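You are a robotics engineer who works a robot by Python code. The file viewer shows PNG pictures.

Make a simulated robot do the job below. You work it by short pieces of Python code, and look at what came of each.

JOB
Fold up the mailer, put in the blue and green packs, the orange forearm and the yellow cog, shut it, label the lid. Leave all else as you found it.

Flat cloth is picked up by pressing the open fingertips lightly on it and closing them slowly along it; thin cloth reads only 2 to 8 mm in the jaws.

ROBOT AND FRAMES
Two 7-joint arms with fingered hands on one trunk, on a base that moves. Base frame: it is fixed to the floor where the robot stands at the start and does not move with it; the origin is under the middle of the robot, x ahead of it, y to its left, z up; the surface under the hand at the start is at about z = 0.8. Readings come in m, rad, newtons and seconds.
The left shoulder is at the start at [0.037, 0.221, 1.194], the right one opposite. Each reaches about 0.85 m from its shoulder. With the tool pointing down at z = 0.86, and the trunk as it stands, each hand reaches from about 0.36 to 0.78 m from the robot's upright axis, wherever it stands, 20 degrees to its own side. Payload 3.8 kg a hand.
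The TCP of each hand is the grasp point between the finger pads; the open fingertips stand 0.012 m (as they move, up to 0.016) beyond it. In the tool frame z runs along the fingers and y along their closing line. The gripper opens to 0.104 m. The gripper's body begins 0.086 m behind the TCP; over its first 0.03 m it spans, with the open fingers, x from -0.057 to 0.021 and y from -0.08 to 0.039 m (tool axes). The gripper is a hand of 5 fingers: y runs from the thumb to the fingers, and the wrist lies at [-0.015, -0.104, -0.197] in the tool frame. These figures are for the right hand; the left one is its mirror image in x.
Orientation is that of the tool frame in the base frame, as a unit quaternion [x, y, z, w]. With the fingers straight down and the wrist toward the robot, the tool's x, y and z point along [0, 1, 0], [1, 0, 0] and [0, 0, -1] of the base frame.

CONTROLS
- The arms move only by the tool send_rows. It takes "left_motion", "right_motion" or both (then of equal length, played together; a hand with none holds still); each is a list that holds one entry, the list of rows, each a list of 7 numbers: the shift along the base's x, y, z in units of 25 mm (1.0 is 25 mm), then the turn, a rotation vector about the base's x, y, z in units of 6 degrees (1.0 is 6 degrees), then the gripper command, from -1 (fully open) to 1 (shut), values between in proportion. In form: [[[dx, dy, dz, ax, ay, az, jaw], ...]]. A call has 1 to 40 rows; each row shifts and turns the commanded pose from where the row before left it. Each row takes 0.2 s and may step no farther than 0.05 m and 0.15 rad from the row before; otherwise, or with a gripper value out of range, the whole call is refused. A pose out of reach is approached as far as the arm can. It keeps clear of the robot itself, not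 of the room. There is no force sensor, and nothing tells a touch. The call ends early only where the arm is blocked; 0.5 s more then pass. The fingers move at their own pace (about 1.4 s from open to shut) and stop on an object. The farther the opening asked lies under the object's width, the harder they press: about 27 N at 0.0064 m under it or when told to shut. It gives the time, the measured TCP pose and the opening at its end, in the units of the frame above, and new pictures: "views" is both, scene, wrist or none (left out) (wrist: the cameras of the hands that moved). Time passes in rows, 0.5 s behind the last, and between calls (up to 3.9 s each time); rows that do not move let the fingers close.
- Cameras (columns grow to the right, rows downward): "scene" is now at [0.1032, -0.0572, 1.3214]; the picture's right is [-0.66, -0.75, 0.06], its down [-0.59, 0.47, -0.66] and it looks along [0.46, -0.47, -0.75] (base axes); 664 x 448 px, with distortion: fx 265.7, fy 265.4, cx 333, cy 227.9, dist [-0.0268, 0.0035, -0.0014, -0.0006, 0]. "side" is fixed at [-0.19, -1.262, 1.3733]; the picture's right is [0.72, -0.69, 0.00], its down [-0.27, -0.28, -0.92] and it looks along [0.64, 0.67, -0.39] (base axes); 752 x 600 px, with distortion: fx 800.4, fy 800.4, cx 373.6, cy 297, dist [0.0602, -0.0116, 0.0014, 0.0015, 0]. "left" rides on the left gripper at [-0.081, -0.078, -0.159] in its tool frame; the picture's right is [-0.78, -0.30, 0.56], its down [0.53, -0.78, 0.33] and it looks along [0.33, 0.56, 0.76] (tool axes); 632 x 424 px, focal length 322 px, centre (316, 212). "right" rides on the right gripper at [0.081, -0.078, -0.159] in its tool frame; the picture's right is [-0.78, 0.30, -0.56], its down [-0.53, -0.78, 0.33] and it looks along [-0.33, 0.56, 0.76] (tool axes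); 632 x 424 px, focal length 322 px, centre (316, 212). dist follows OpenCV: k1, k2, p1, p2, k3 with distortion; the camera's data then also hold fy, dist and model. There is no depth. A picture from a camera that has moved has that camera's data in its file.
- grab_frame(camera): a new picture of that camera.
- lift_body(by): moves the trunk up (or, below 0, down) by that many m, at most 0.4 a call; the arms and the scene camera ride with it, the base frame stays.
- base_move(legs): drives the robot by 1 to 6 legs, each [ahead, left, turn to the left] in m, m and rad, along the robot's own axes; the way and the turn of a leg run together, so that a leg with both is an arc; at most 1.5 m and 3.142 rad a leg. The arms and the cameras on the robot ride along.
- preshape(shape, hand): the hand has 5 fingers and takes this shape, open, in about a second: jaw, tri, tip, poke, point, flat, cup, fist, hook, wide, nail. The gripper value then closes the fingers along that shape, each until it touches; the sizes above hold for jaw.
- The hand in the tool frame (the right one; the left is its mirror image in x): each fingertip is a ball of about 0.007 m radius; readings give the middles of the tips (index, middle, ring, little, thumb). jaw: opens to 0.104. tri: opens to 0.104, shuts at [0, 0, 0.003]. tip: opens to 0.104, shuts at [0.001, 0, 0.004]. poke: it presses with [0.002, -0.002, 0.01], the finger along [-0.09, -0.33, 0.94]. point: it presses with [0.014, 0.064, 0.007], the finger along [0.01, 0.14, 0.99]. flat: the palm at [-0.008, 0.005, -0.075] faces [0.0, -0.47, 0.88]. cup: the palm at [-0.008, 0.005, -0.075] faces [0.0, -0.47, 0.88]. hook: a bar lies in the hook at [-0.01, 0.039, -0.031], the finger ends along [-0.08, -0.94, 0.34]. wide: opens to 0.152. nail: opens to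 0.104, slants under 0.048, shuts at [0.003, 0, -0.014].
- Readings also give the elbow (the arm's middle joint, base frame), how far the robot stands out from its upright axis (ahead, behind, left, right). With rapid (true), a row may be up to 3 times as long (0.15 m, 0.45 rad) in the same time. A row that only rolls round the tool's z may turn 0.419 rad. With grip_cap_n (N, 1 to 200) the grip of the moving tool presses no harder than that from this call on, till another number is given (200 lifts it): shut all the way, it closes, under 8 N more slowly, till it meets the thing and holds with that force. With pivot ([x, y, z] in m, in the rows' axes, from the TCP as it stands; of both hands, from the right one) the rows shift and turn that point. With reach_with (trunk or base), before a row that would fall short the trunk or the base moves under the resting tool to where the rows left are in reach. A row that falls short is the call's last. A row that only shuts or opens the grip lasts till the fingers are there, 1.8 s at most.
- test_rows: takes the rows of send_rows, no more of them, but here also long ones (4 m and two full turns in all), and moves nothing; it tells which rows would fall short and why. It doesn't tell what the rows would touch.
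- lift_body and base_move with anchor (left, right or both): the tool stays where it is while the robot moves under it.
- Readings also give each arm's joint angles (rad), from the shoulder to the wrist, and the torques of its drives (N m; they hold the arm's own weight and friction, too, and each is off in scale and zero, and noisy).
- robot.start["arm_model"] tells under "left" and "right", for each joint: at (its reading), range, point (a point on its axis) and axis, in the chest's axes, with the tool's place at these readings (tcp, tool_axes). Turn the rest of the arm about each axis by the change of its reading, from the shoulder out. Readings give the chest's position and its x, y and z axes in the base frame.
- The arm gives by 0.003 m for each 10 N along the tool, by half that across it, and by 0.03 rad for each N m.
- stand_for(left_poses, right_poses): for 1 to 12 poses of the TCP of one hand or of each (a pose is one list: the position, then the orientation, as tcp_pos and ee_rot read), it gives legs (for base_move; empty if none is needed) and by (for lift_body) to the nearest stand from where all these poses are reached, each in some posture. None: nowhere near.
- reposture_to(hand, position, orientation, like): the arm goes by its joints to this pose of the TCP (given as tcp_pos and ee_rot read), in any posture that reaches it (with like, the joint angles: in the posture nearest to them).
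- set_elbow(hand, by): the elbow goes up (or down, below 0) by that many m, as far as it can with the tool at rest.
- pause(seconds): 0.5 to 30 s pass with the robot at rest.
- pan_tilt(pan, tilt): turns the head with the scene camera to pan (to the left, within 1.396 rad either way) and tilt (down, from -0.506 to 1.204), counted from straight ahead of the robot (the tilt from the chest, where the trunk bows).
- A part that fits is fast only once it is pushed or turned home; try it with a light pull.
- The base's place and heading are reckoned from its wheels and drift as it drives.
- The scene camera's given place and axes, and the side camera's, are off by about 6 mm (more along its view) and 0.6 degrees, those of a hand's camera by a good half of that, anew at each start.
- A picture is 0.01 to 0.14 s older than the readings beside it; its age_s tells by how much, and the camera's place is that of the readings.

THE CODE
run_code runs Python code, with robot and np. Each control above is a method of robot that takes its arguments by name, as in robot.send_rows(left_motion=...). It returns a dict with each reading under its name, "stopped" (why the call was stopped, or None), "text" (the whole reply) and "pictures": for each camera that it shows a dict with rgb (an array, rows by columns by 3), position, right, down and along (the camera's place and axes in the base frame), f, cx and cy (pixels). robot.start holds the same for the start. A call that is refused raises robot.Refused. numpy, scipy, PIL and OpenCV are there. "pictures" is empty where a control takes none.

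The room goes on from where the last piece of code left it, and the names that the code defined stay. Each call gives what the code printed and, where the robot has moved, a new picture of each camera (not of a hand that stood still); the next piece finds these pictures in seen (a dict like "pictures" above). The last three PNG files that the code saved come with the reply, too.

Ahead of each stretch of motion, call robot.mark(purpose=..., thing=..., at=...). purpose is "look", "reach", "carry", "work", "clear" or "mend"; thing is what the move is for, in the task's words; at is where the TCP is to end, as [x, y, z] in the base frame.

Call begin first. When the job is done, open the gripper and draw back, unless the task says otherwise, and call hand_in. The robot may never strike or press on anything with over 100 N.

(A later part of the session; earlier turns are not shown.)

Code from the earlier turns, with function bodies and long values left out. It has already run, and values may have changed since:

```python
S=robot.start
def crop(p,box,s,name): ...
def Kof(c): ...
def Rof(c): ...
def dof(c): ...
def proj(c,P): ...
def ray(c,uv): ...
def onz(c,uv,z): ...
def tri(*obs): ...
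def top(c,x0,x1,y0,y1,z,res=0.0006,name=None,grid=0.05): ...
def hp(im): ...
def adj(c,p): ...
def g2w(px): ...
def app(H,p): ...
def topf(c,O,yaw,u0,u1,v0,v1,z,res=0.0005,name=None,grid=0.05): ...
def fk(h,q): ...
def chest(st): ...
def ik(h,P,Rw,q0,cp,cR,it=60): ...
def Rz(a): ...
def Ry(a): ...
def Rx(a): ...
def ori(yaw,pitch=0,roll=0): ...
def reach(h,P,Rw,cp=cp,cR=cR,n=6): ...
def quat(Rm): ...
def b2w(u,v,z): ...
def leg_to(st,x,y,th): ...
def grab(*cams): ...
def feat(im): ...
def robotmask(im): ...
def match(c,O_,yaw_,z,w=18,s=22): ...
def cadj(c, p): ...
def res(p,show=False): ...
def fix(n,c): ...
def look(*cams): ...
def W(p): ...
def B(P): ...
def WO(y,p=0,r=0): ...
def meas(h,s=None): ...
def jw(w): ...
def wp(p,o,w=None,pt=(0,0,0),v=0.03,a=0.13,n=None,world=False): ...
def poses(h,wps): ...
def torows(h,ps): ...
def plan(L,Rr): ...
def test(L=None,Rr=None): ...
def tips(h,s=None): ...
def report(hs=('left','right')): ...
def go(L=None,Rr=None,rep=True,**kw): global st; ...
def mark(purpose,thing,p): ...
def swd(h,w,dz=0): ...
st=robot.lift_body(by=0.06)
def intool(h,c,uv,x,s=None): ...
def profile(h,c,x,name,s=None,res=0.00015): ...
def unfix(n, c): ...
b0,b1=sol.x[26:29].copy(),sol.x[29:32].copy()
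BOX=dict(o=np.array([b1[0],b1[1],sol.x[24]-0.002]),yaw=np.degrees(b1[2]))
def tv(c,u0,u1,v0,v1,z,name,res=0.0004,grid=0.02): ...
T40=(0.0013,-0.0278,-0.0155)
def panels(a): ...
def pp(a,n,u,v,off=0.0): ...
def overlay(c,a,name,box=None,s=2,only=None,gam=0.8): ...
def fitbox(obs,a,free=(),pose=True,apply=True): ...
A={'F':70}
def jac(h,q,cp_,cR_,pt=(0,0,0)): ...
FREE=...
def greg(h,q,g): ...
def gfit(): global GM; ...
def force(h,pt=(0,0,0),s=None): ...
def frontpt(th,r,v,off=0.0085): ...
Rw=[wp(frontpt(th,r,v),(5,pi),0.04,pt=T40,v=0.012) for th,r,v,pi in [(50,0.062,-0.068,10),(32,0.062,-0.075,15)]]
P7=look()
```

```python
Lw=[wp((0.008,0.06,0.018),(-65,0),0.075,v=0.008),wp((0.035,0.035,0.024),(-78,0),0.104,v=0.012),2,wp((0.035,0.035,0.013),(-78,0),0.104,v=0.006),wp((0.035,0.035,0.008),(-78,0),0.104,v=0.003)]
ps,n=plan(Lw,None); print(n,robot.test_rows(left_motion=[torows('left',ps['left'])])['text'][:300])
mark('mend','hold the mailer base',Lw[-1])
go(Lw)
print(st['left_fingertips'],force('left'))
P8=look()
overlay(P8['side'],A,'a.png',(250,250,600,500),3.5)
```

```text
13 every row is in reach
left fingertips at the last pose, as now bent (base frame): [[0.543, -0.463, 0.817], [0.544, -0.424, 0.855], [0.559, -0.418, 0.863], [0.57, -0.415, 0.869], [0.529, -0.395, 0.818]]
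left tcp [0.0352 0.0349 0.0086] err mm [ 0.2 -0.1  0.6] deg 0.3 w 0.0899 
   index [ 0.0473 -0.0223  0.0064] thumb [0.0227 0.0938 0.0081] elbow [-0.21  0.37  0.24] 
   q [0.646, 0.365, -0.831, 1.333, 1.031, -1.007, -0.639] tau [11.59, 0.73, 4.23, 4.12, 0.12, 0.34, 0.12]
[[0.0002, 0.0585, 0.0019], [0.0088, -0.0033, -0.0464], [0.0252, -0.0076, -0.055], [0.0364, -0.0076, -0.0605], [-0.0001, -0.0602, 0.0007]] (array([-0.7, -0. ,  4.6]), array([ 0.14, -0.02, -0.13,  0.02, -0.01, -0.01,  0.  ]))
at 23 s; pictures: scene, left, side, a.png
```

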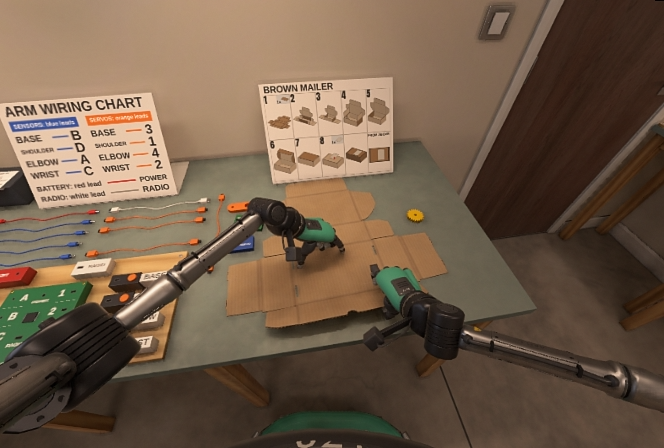

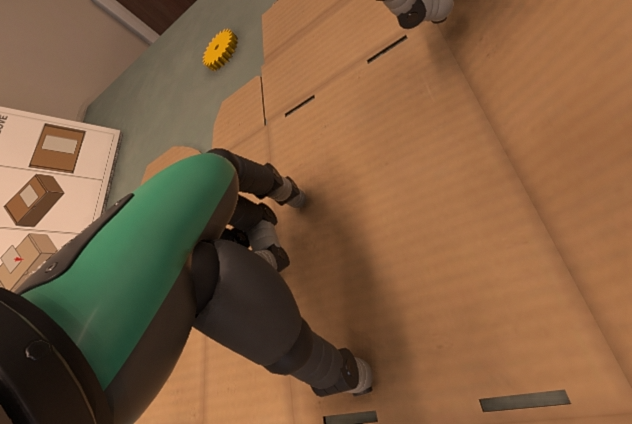

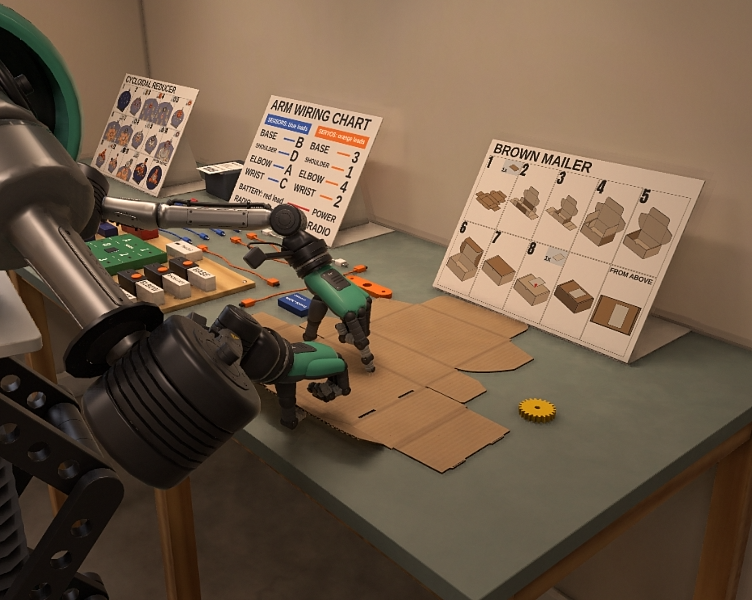

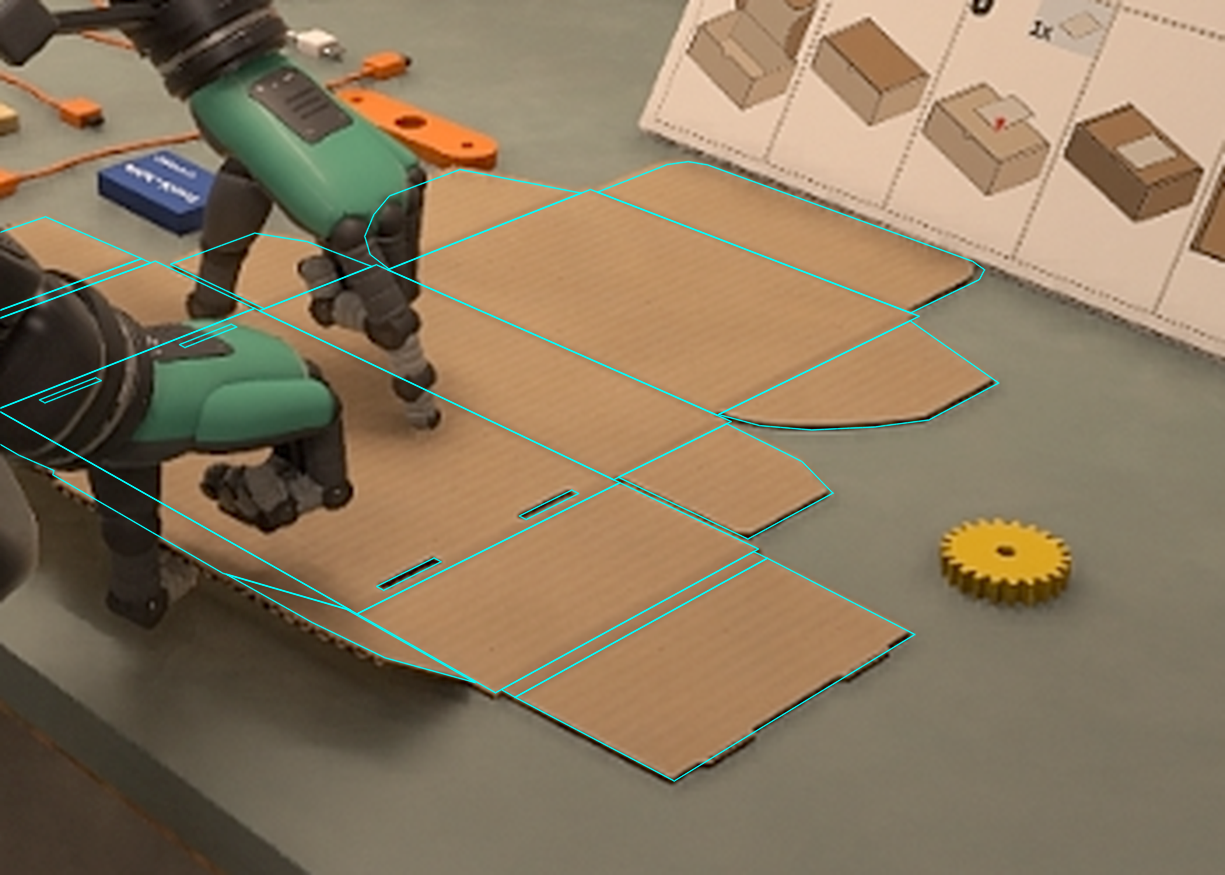

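```python
r_=robot.grab_frame(camera='left'); print(r_['text'][:900])
P8=look()
profile('left',P8['left'],-0.0,'a.png'); profile('left',P8['side'],0.0,'b.png')
```

```text
taken
at 26 s; pictures: a.png, b.png
```

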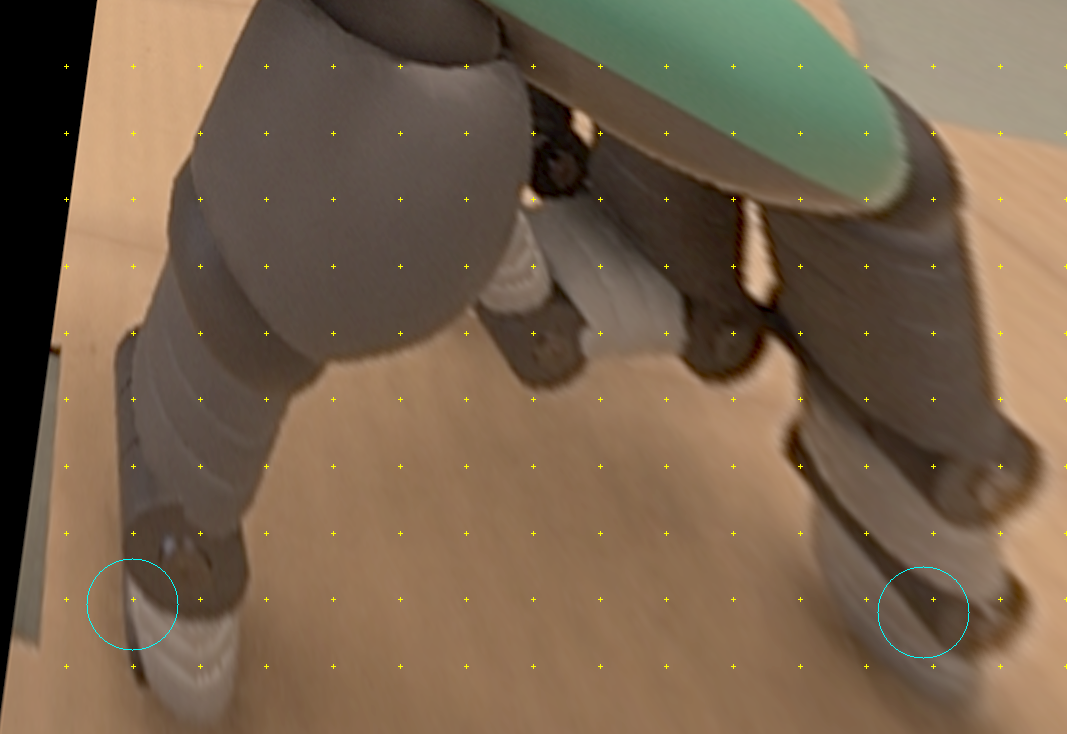

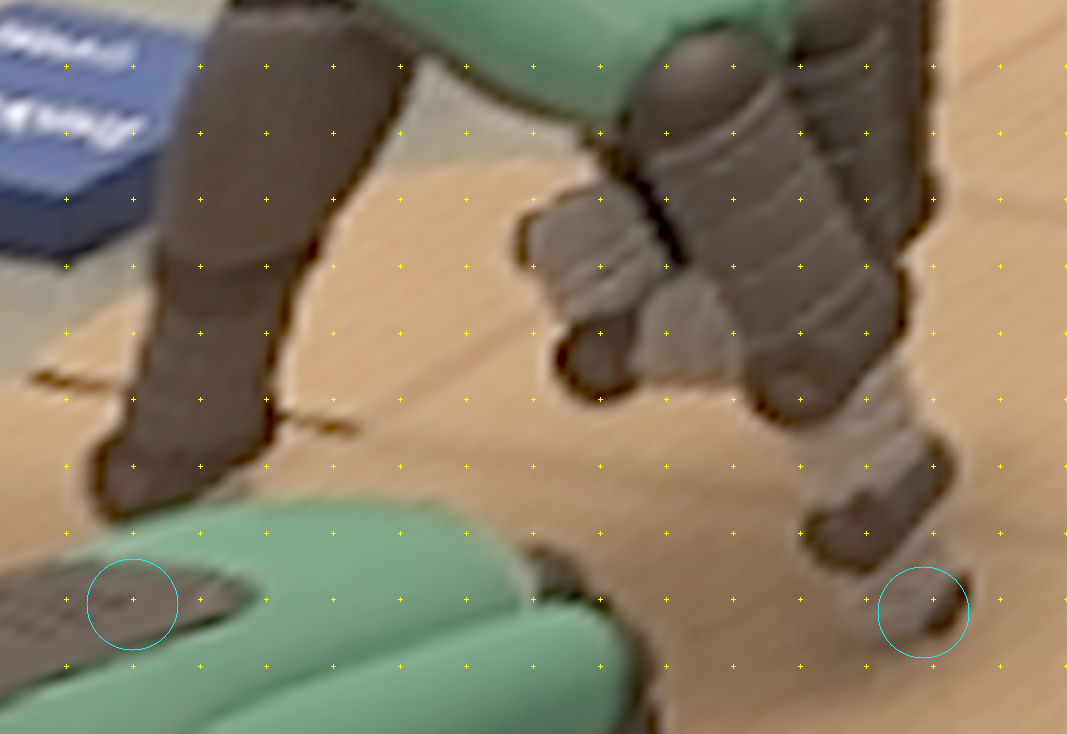

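```python
import copy
B0=copy.deepcopy(BOX)
B1=dict(o=np.array([b1[0],b1[1],BOX['o'][2]])+Rz(-12)@np.array([-0.018,-0.008,0]),yaw=-12.0)
Lw=[wp((0.035,0.035,0.005),(-78,0),0.104,n=1),1]; Rw=[2]
for s_ in np.linspace(0,1,9)[1:]:
    BOX=dict(o=B0['o']+(B1['o']-B0['o'])*s_,yaw=B0['yaw']+(B1['yaw']-B0['yaw'])*s_)
    Lw.append(wp((0.035,0.035,0.005),(-78,0),0.104,n=1)); Rw.append(wp(frontpt(32,0.062,-0.075-0.01*s_),(5,15),0.04,pt=T40,n=1))
def chk(L=None,Rr=None):
    ps,n=plan(L,Rr); step=int(np.ceil(n/40))
    t=robot.test_rows(**{h+'_motion':[torows(h,p[::-1][::step][::-1])] for h,p in ps.items()})['text']
    ok=t.startswith('every'); print(n,'rows:', 'ok' if ok else t.split('fingertips')[0]); return ok
if chk(Lw,Rw):
    mark('mend','slide the mailer back from the card',Lw[-1])
    go(Lw,Rw); print(st['left_fingertips'],force('left'))
    P9=look(); A['F']=31
    overlay(P9['side'],A,'a.png',(200,250,600,520),3); overlay(P9['scene'],A,'b.png',(200,170,480,370),4)
```

```text
10 rows: ok
left tcp [0.0387 0.0349 0.0104] err mm [ 3.7 -0.1  5.4] deg 1.0 w 0.0884 
   index [ 0.0483 -0.015   0.0057] thumb [0.0243 0.0899 0.0072] elbow [-0.23  0.33  0.23] 
   q [0.618, 0.391, -0.859, 1.417, 1.117, -1.059, -0.799] tau [5.1, 1.22, 0.18, 2.9, 0.17, -0.93, 0.17]
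right tcp [-0.1005 -0.084   0.0174] err mm [-0.3 -0.4 -1.5] deg 0.3 w 0.0407 
   index [-0.0772 -0.0811  0.0377] thumb [-0.1312 -0.085   0.0247] elbow [-0.35 -0.42  0.26] 
   q [0.264, 0.927, -1.274, 2.239, -0.461, -1.173, 1.487] tau [5.88, 3.79, 2.6, 3.21, -0.77, 0.03, 0.02]
[[-0.0013, 0.0508, 0.0054], [0.0088, -0.0033, -0.0464], [0.0252, -0.0076, -0.055], [0.0364, -0.0076, -0.0605], [-0.0023, -0.0568, 0.0024]] (array([ 3.8,  1.2, 12.8]), array([-0.15,  0.25, -0.39,  0.86, -0.11,  0.01, -0.04]))
at 31 s; pictures: scene, right, left, side, a.png, b.png
```

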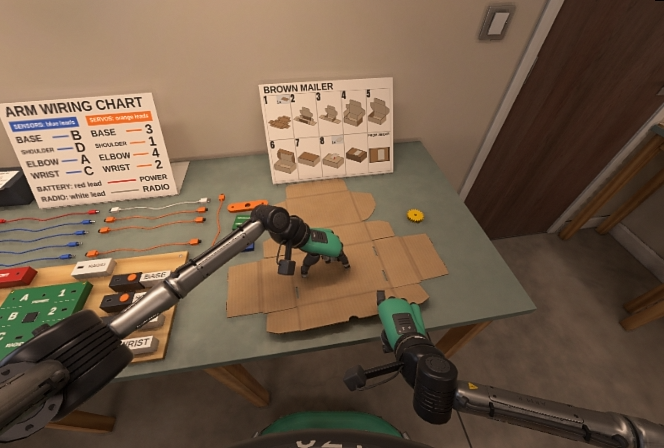

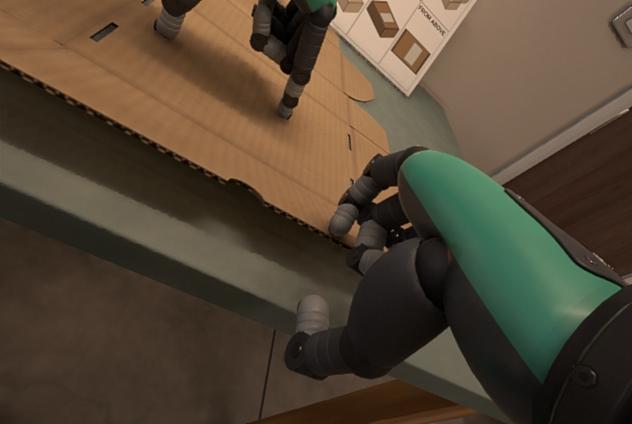

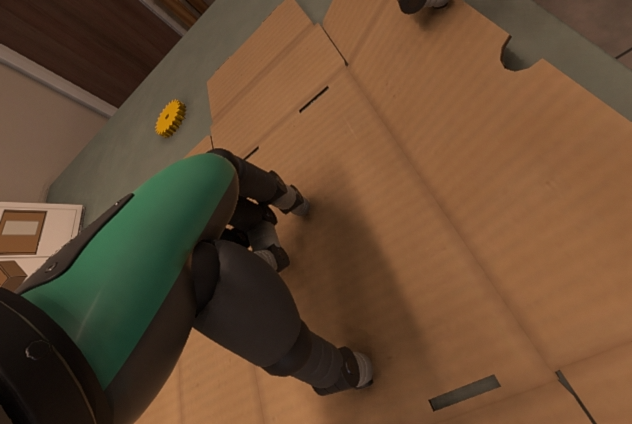

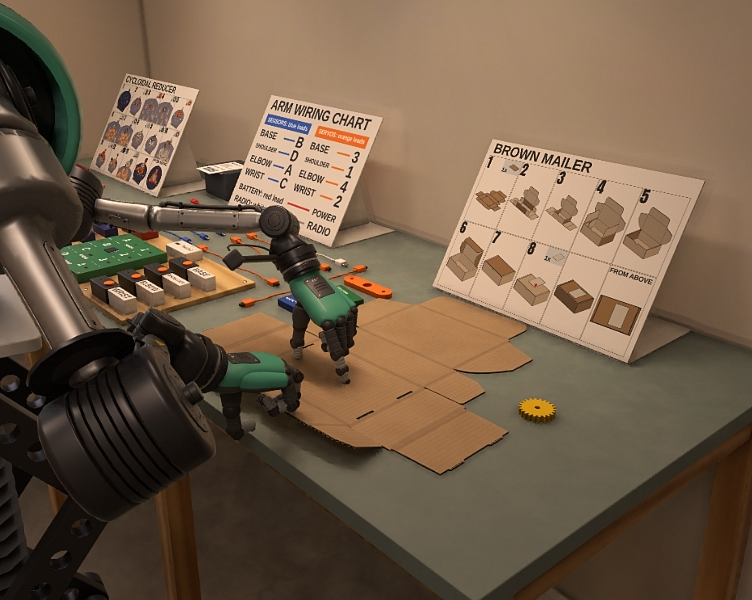

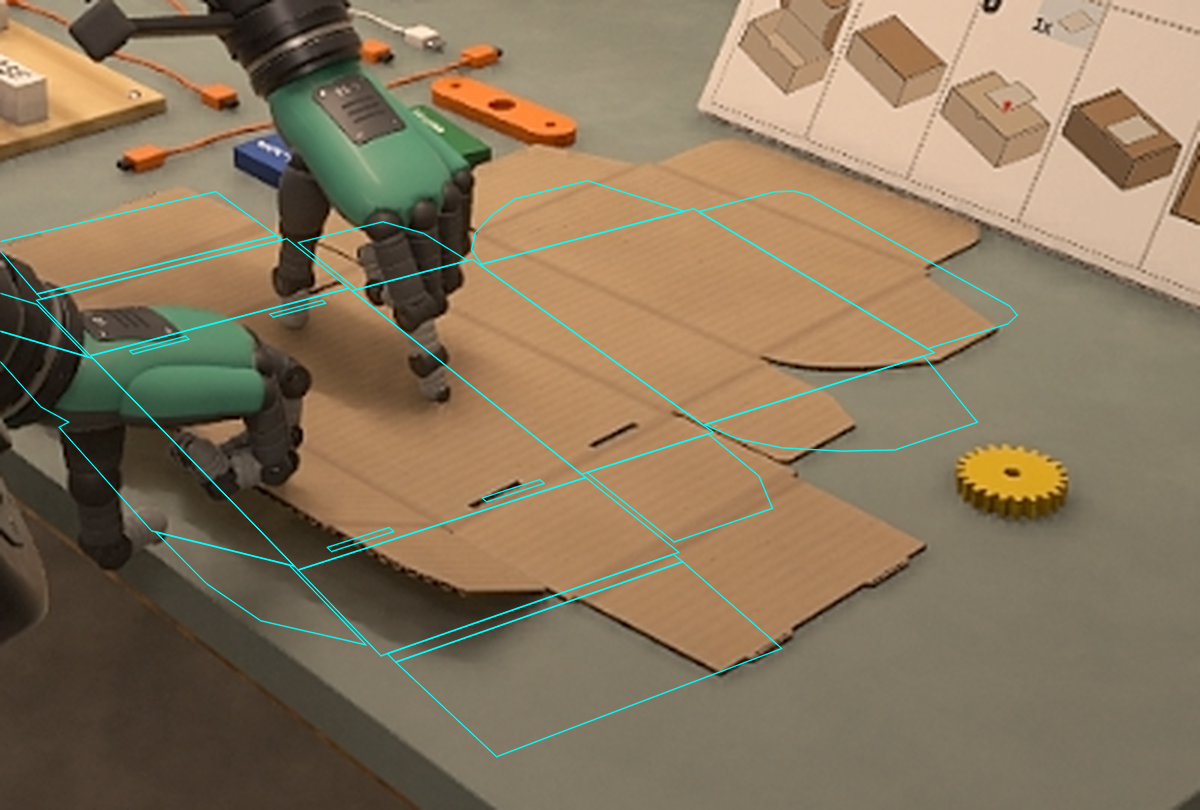

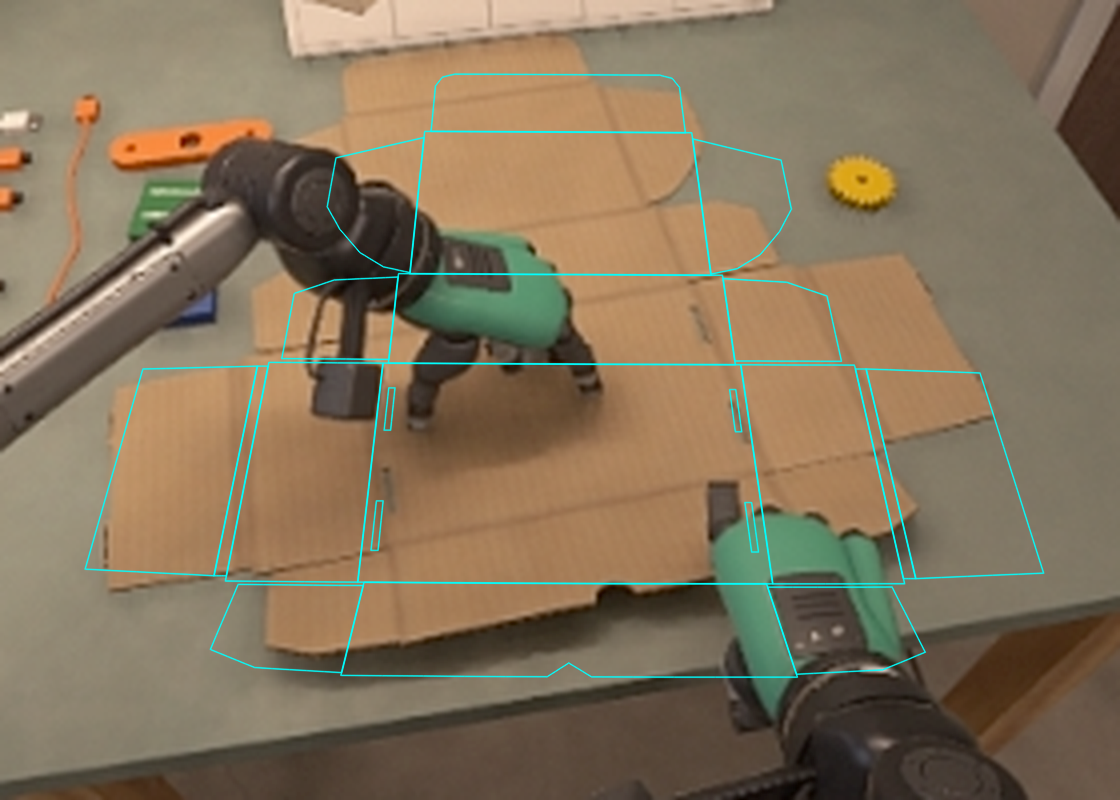

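```python
BOX=copy.deepcopy(B0)
cs=P9['side']
fitbox([(cs,(200+926/3,250+546/3),'iR',.068,-.272),(cs,(200+722/3,250+671/3),'iR',-.068,-.272),(cs,(200+997/3,250+328/3),'flR',.263,-.171),(cs,(200+465/3,250+591/3),'eFR',-.131,-.183),(P9['scene'],(200+109/4,170+589/4),'iL',-.068,.272),(P9['scene'],(200+267/4,170+648/4),'eFL',-.131,.183),(P9['left'],(464.5,393),'base',-.0395,.109),(P9['left'],(314,99),'base',-.0395,-.109),(P9['left'],(542,60),'F',-.149,.011)],A,['F'])
report(); print(tips('right'))
overlay(P9['side'],A,'a.png',(200,340,420,480),5,gam=0.6); overlay(P9['left'],A,'b.png'); overlay(P9['right'],A,'c.png',gam=0.6)
```

```text
shift [-0.0062  0.0006] turn 0.58 {'F': np.float64(24.3)} res [0.7 0.4 1.  0.8 2.2 1.6 1.9 1.6 0.6]
left tcp [0.0017 0.028  0.0104] err mm [ 3.6 -0.9  5.4] deg 1.0 w 0.0884 
   index [ 0.     -0.0228  0.0057] thumb [-0.0001  0.0848  0.0072] elbow [-0.2   0.38  0.23] 
   q [0.618, 0.391, -0.859, 1.417, 1.117, -1.059, -0.799] tau [5.1, 1.22, 0.18, 2.9, 0.17, -0.93, 0.17]
right tcp [-0.1604 -0.057   0.0174] err mm [-0.4 -0.3 -1.5] deg 0.3 w 0.0407 
   index [-0.137  -0.0594  0.0377] thumb [-0.1905 -0.0512  0.0247] elbow [-0.48 -0.33  0.26] 
   q [0.264, 0.927, -1.274, 2.239, -0.461, -1.173, 1.487] tau [5.88, 3.79, 2.6, 3.21, -0.77, 0.03, 0.02]
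[[-0.137  -0.0594  0.0377]
 [-0.1771 -0.0642  0.0622]
 [-0.1838 -0.0793  0.0687]
 [-0.1893 -0.0912  0.074 ]
 [-0.1905 -0.0512  0.0247]]
at 31 s; pictures: a.png, b.png, c.png
```

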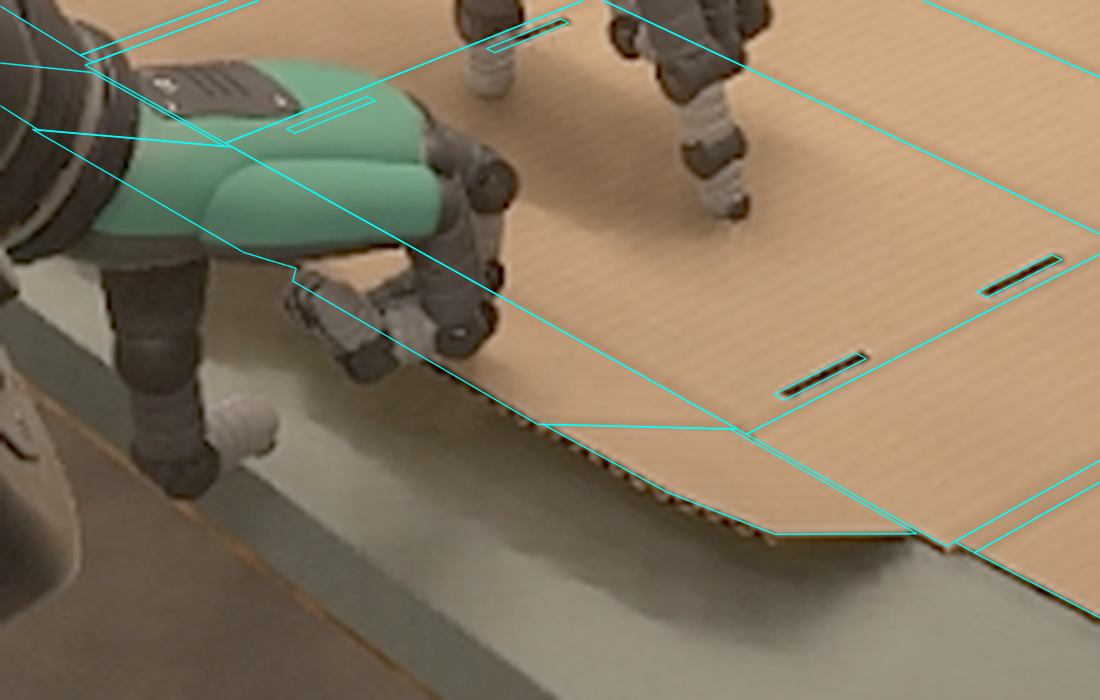

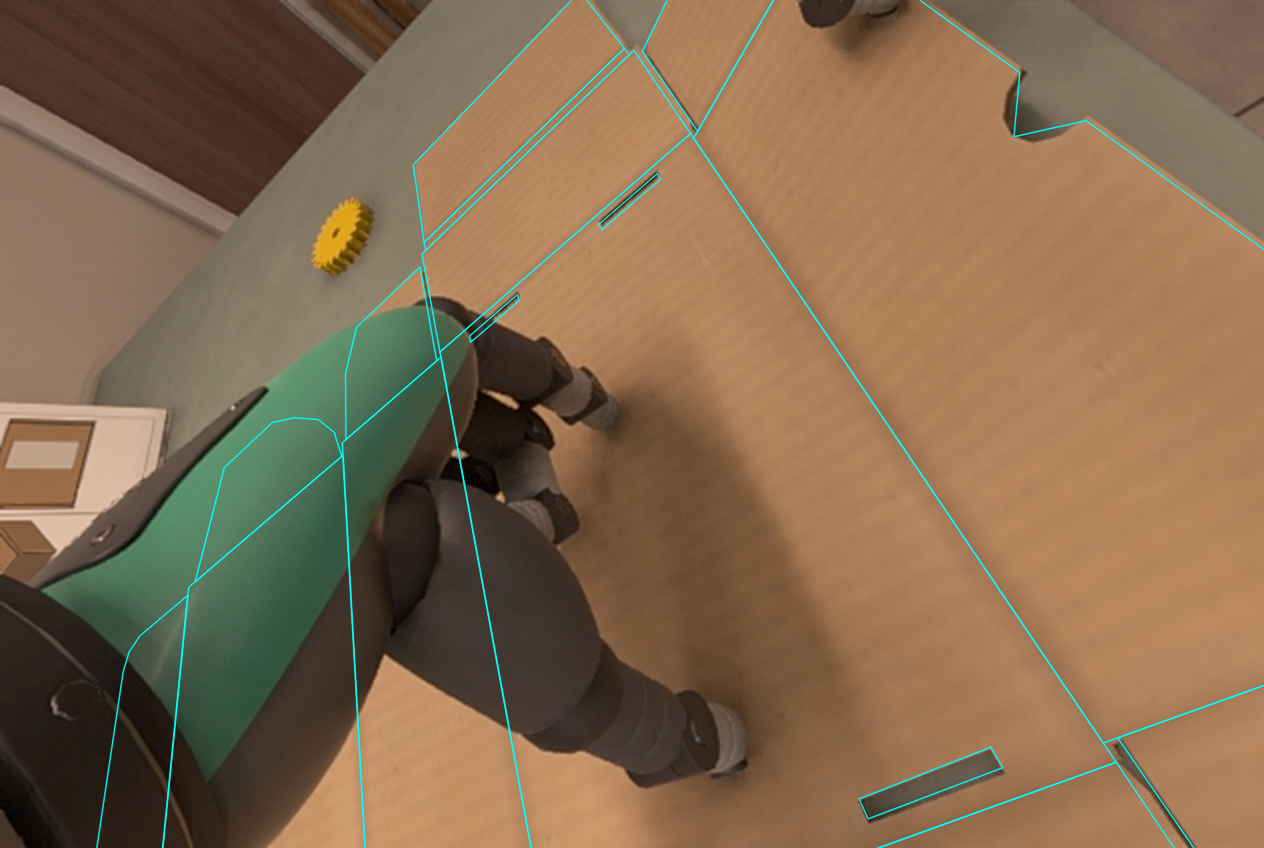

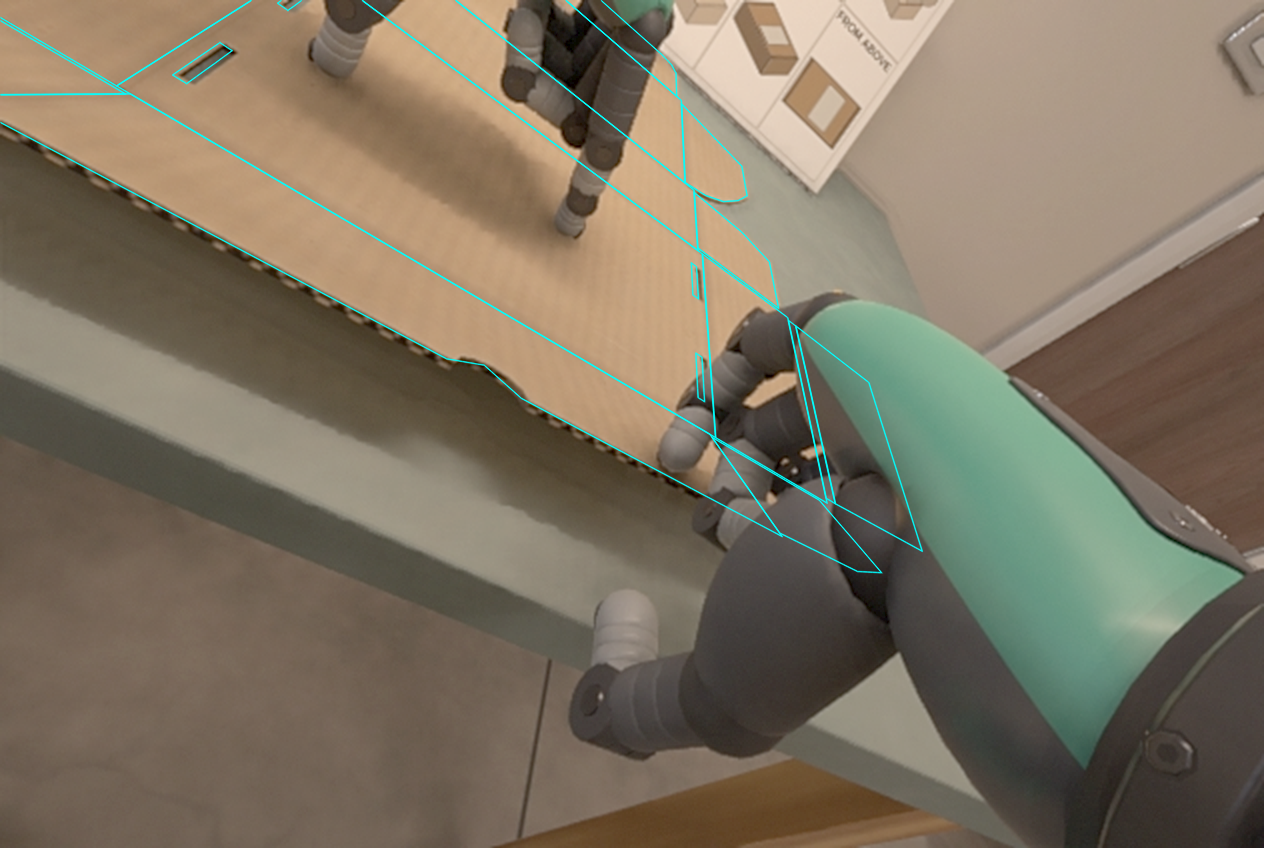

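```python
Lw=[wp((0.012,0.033,0.03),(-88,0),0.104,v=0.012)]
Rw=[wp((-0.165,-0.06,0.024),(0,15),0.04,pt=T40,v=0.012),wp(frontpt(30,0.062,-0.068),(0,15),0.04,pt=T40,v=0.012)]
mark('mend','hold the mailer base',(0.035,0.04,0.005))
if chk(Lw,Rw):
    go(Lw,Rw,rep=False)
    st=robot.preshape(shape='jaw',hand='left')
    Lw=[wp((0.033,0.04,0.018),(-85,0),0.104,v=0.012),wp((0.033,0.04,0.005),(-85,0),0.104,v=0.004)]
    go(Lw); print(st['left_fingertips'],force('left')); print(tips('left'))
    P10=look()
    overlay(P10['side'],A,'a.png',(200,250,600,520),3)
```

```text
6 rows: ok
left tcp [0.0346 0.039  0.0113] err mm [ 1.6 -1.   6.3] deg 1.5 w 0.0967 
   index [ 0.0324 -0.0148  0.0088] thumb [0.0299 0.0987 0.0086] elbow [-0.2   0.38  0.24] 
   q [0.644, 0.38, -0.82, 1.332, 1.127, -1.035, -0.798] tau [7.13, 1.93, 2.04, 1.94, -0.44, 0.05, 0.09]
[[-0.0064, 0.0534, 0.0036], [0.0115, 0.0581, 0.0031], [0.0271, 0.0604, -0.0001], [0.0429, 0.0562, -0.0192], [0.0, -0.06, 0.0013]] (array([-1.3,  1.6, 13.7]), array([-0.41,  0.34,  0.03,  0.39, -0.03,  0.05,  0.05]))
[[ 0.0324 -0.0148  0.0088]
 [ 0.0506 -0.0181  0.0096]
 [ 0.0663 -0.0191  0.0129]
 [ 0.0815 -0.0133  0.032 ]
 [ 0.0299  0.0987  0.0086]]
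at 37 s; pictures: scene, right, left, side, a.png
```

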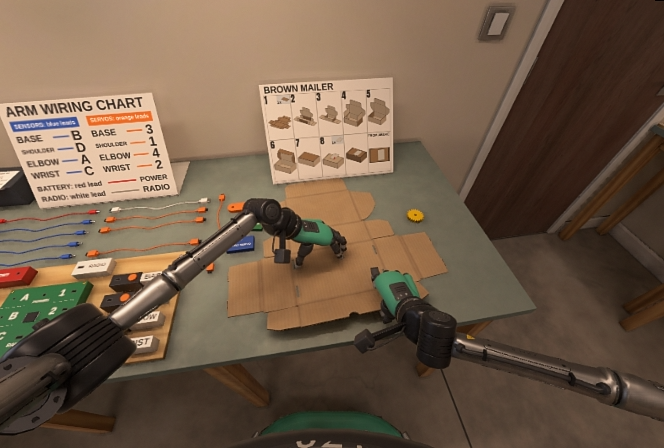

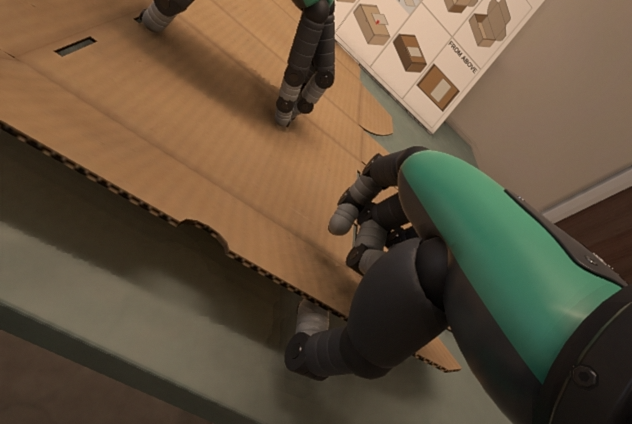

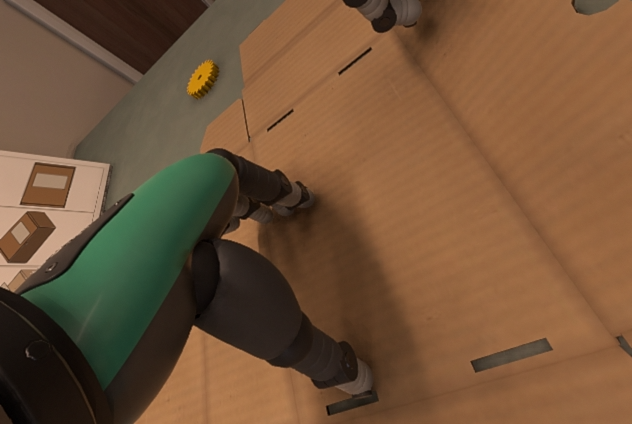

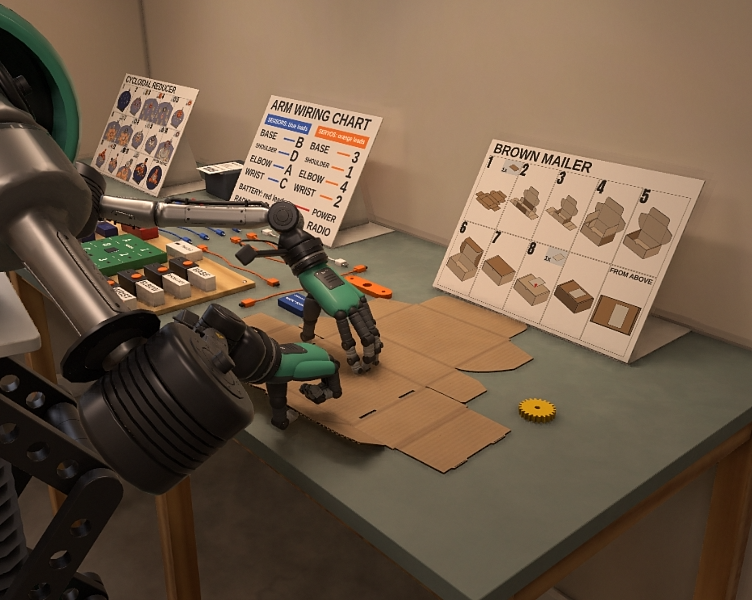

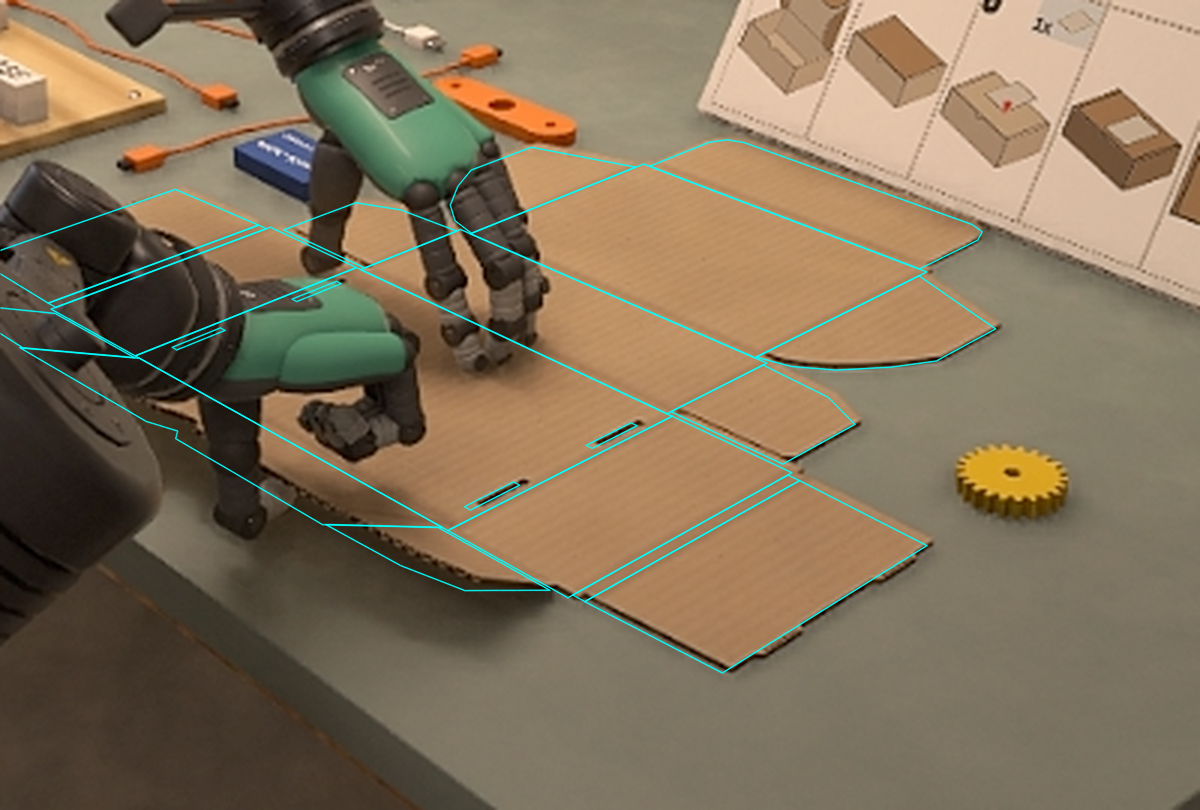

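```python
BOX['o']=W((0.003,-0.001,0))
Lw=[wp((0.030,0.041,0.0015),(-85,0),0.104,n=2)]
Rw=[2]+[wp(frontpt(th,r,v),(0,pi),0.04,pt=T40,v=0.010) for th,r,v,pi in [(45,0.063,-0.068,15),(60,0.063,-0.068,13),(75,0.063,-0.068,10),(90,0.063,-0.068,6)]]
mark('work','fold up the mailer front wall',Rw[-1])
if chk(Lw,Rw):
    go(Lw,Rw); print(st['left_fingertips'],force('left'),force('right',T40)); print(tips('left'))
    P11=look(); A['F']=90
    overlay(P11['side'],A,'a.png',(200,250,600,520),3)
```

```text
10 rows: ok
left tcp [0.0322 0.0393 0.0104] err mm [ 2.2 -1.7  8.9] deg 2.4 w 0.0984 
   index [ 0.0314 -0.0193  0.0099] thumb [0.0275 0.1021 0.0093] elbow [-0.2   0.38  0.24] 
   q [0.635, 0.382, -0.813, 1.332, 1.129, -1.016, -0.803] tau [6.5, 1.63, 0.4, 0.72, -0.99, -0.59, 0.19]
right tcp [-0.0548 -0.0701  0.0515] err mm [-1.6 -0.8 -0. ] deg 0.2 w 0.0414 
   index [-0.0298 -0.0681  0.0686] thumb [-0.084  -0.0684  0.0634] elbow [-0.4  -0.33  0.29] 
   q [0.637, 0.841, -1.206, 2.035, 0.188, -1.049, 1.093] tau [12.57, 2.68, 5.85, 3.09, -1.53, 1.04, 0.15]
[[-0.0058, 0.0582, 0.0026], [0.0124, 0.062, 0.0039], [0.0271, 0.0604, -0.0001], [0.0429, 0.0562, -0.0192], [0.0007, -0.063, -0.0014]] (array([-0.6,  0.6, 16.7]), array([ 0.87, -0.91, -0.58,  0.37, -0.31, -0.11,  0.17])) (array([-6. , -1.2,  1.2]), array([ 0.67, -0.33, -1.17,  0.37, -0.21, -0.06, -0.03]))
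[[ 0.0314 -0.0193  0.0099]
 [ 0.0499 -0.0216  0.0091]
 [ 0.0643 -0.0185  0.0132]
 [ 0.0794 -0.0123  0.0323]
 [ 0.0275  0.1021  0.0093]]
at 39 s; pictures: scene, right, left, side, a.png
```

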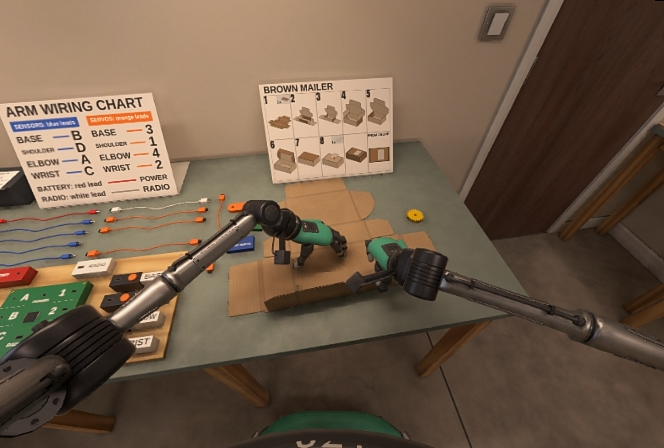

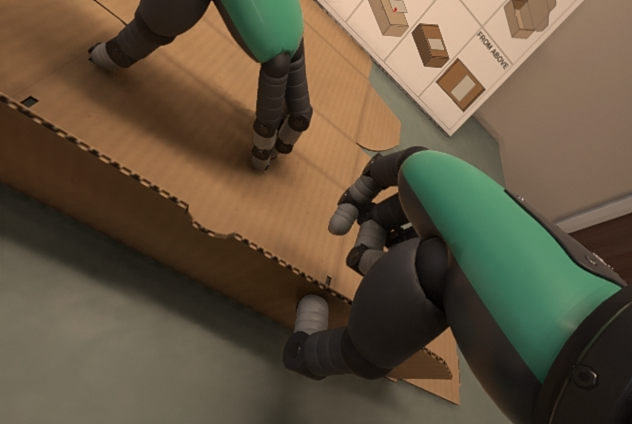

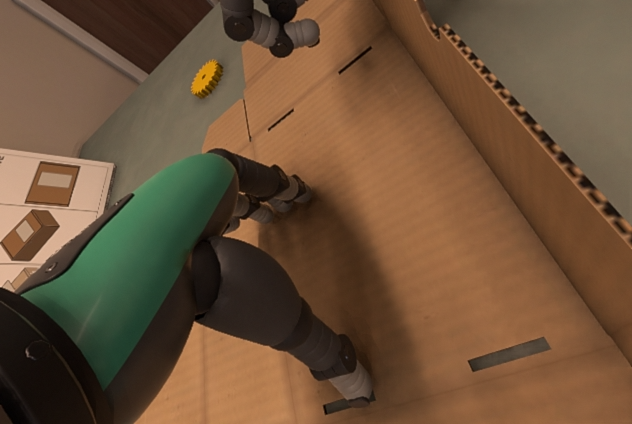

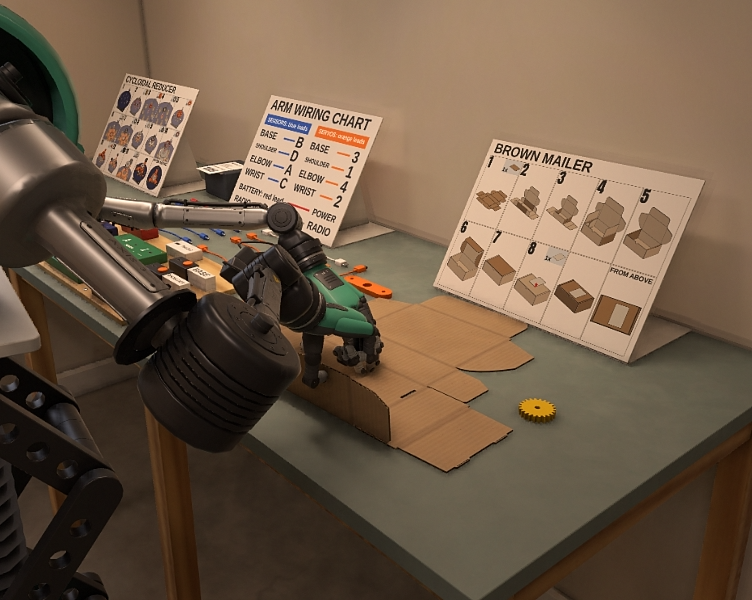

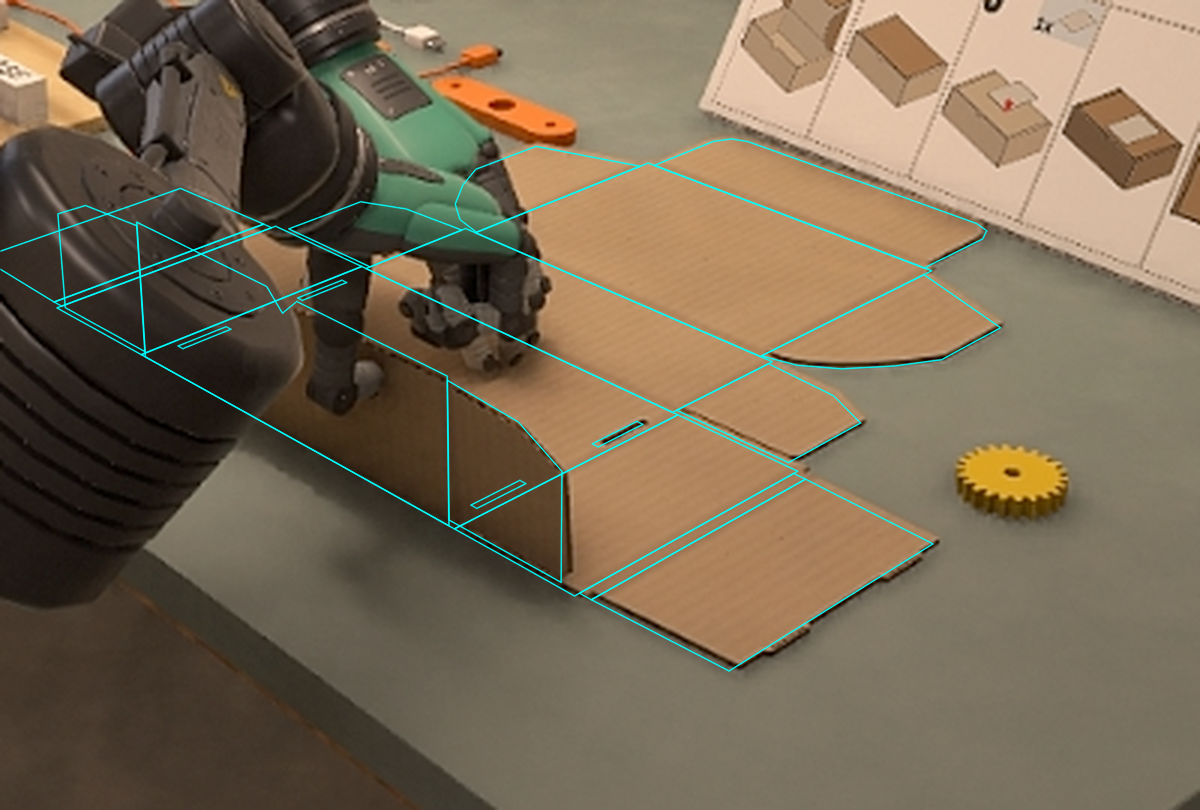

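```python
BOX['o']=W((0.002,0,0)); BOX['yaw']+=0.3
Rw=[wp(frontpt(th,0.063,-0.072,0.009),(0,pi),0.04,pt=T40,v=0.010) for th,pi in [(105,3),(118,0),(130,0),(140,0)]]
mark('work','fold up the mailer front wall',Rw[-1])
if chk(None,Rw):
    go(None,Rw); print(force('left'),force('right',T40))
    P12=look(); A['F']=140
    overlay(P12['side'],A,'a.png',(200,250,600,520),3)
    Rw=[wp(frontpt(th,0.063,-0.072,0.009),(0,pi),0.04,pt=T40,v=0.015) for th,pi in [(120,0),(100,3),(78,6)]]
    mark('clear','mailer front wall',Rw[-1])
    go(None,Rw); print(force('left'),force('right',T40))
    P13=look(); A['F']=90
    overlay(P13['side'],A,'b.png',(200,250,600,520),3)
```

```text
8 rows: ok
right tcp [-0.0062 -0.0734  0.035 ] err mm [-2.5 -0.1  2.1] deg 0.6 w 0.0415 
   index [ 0.0204 -0.0715  0.0495] thumb [-0.0354 -0.0685  0.0504] elbow [-0.36 -0.3   0.28] 
   q [0.766, 0.696, -1.213, 1.77, 0.408, -1.025, 0.934] tau [13.12, 1.87, 4.92, 0.5, -1.3, 0.87, 0.06]
(array([ 3. , -4.5, 13.7]), array([ 0.39, -0.61, -0.47,  0.73, -0.27, -0.08,  0.07])) (array([-8.1, -0.4,  8.2]), array([ 1.16, -0.92, -1.06,  0.09, -0.13, -0.13, -0.03]))
right tcp [-0.0671 -0.0732  0.0456] err mm [-0.5  0.1 -2.7] deg 0.2 w 0.0406 
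   index [-0.0421 -0.0713  0.0626] thumb [-0.0965 -0.0715  0.0567] elbow [-0.41 -0.32  0.28] 
   q [0.613, 0.864, -1.204, 2.054, 0.171, -1.038, 1.103] tau [10.71, 3.92, 4.67, 2.6, -0.87, 0.6, 0.08]
(array([ 1.5, -3.6, 17.4]), array([ 0.53, -0.68, -0.13, -0.14, -0.14, -0.07,  0.1 ])) (array([-2.4, -0.4,  2.4]), array([ 0.9 , -0.08, -0.72,  0.04, -0.03, -0.03, -0.  ]))
at 45 s; pictures: scene, right, left, side, a.png, b.png
```

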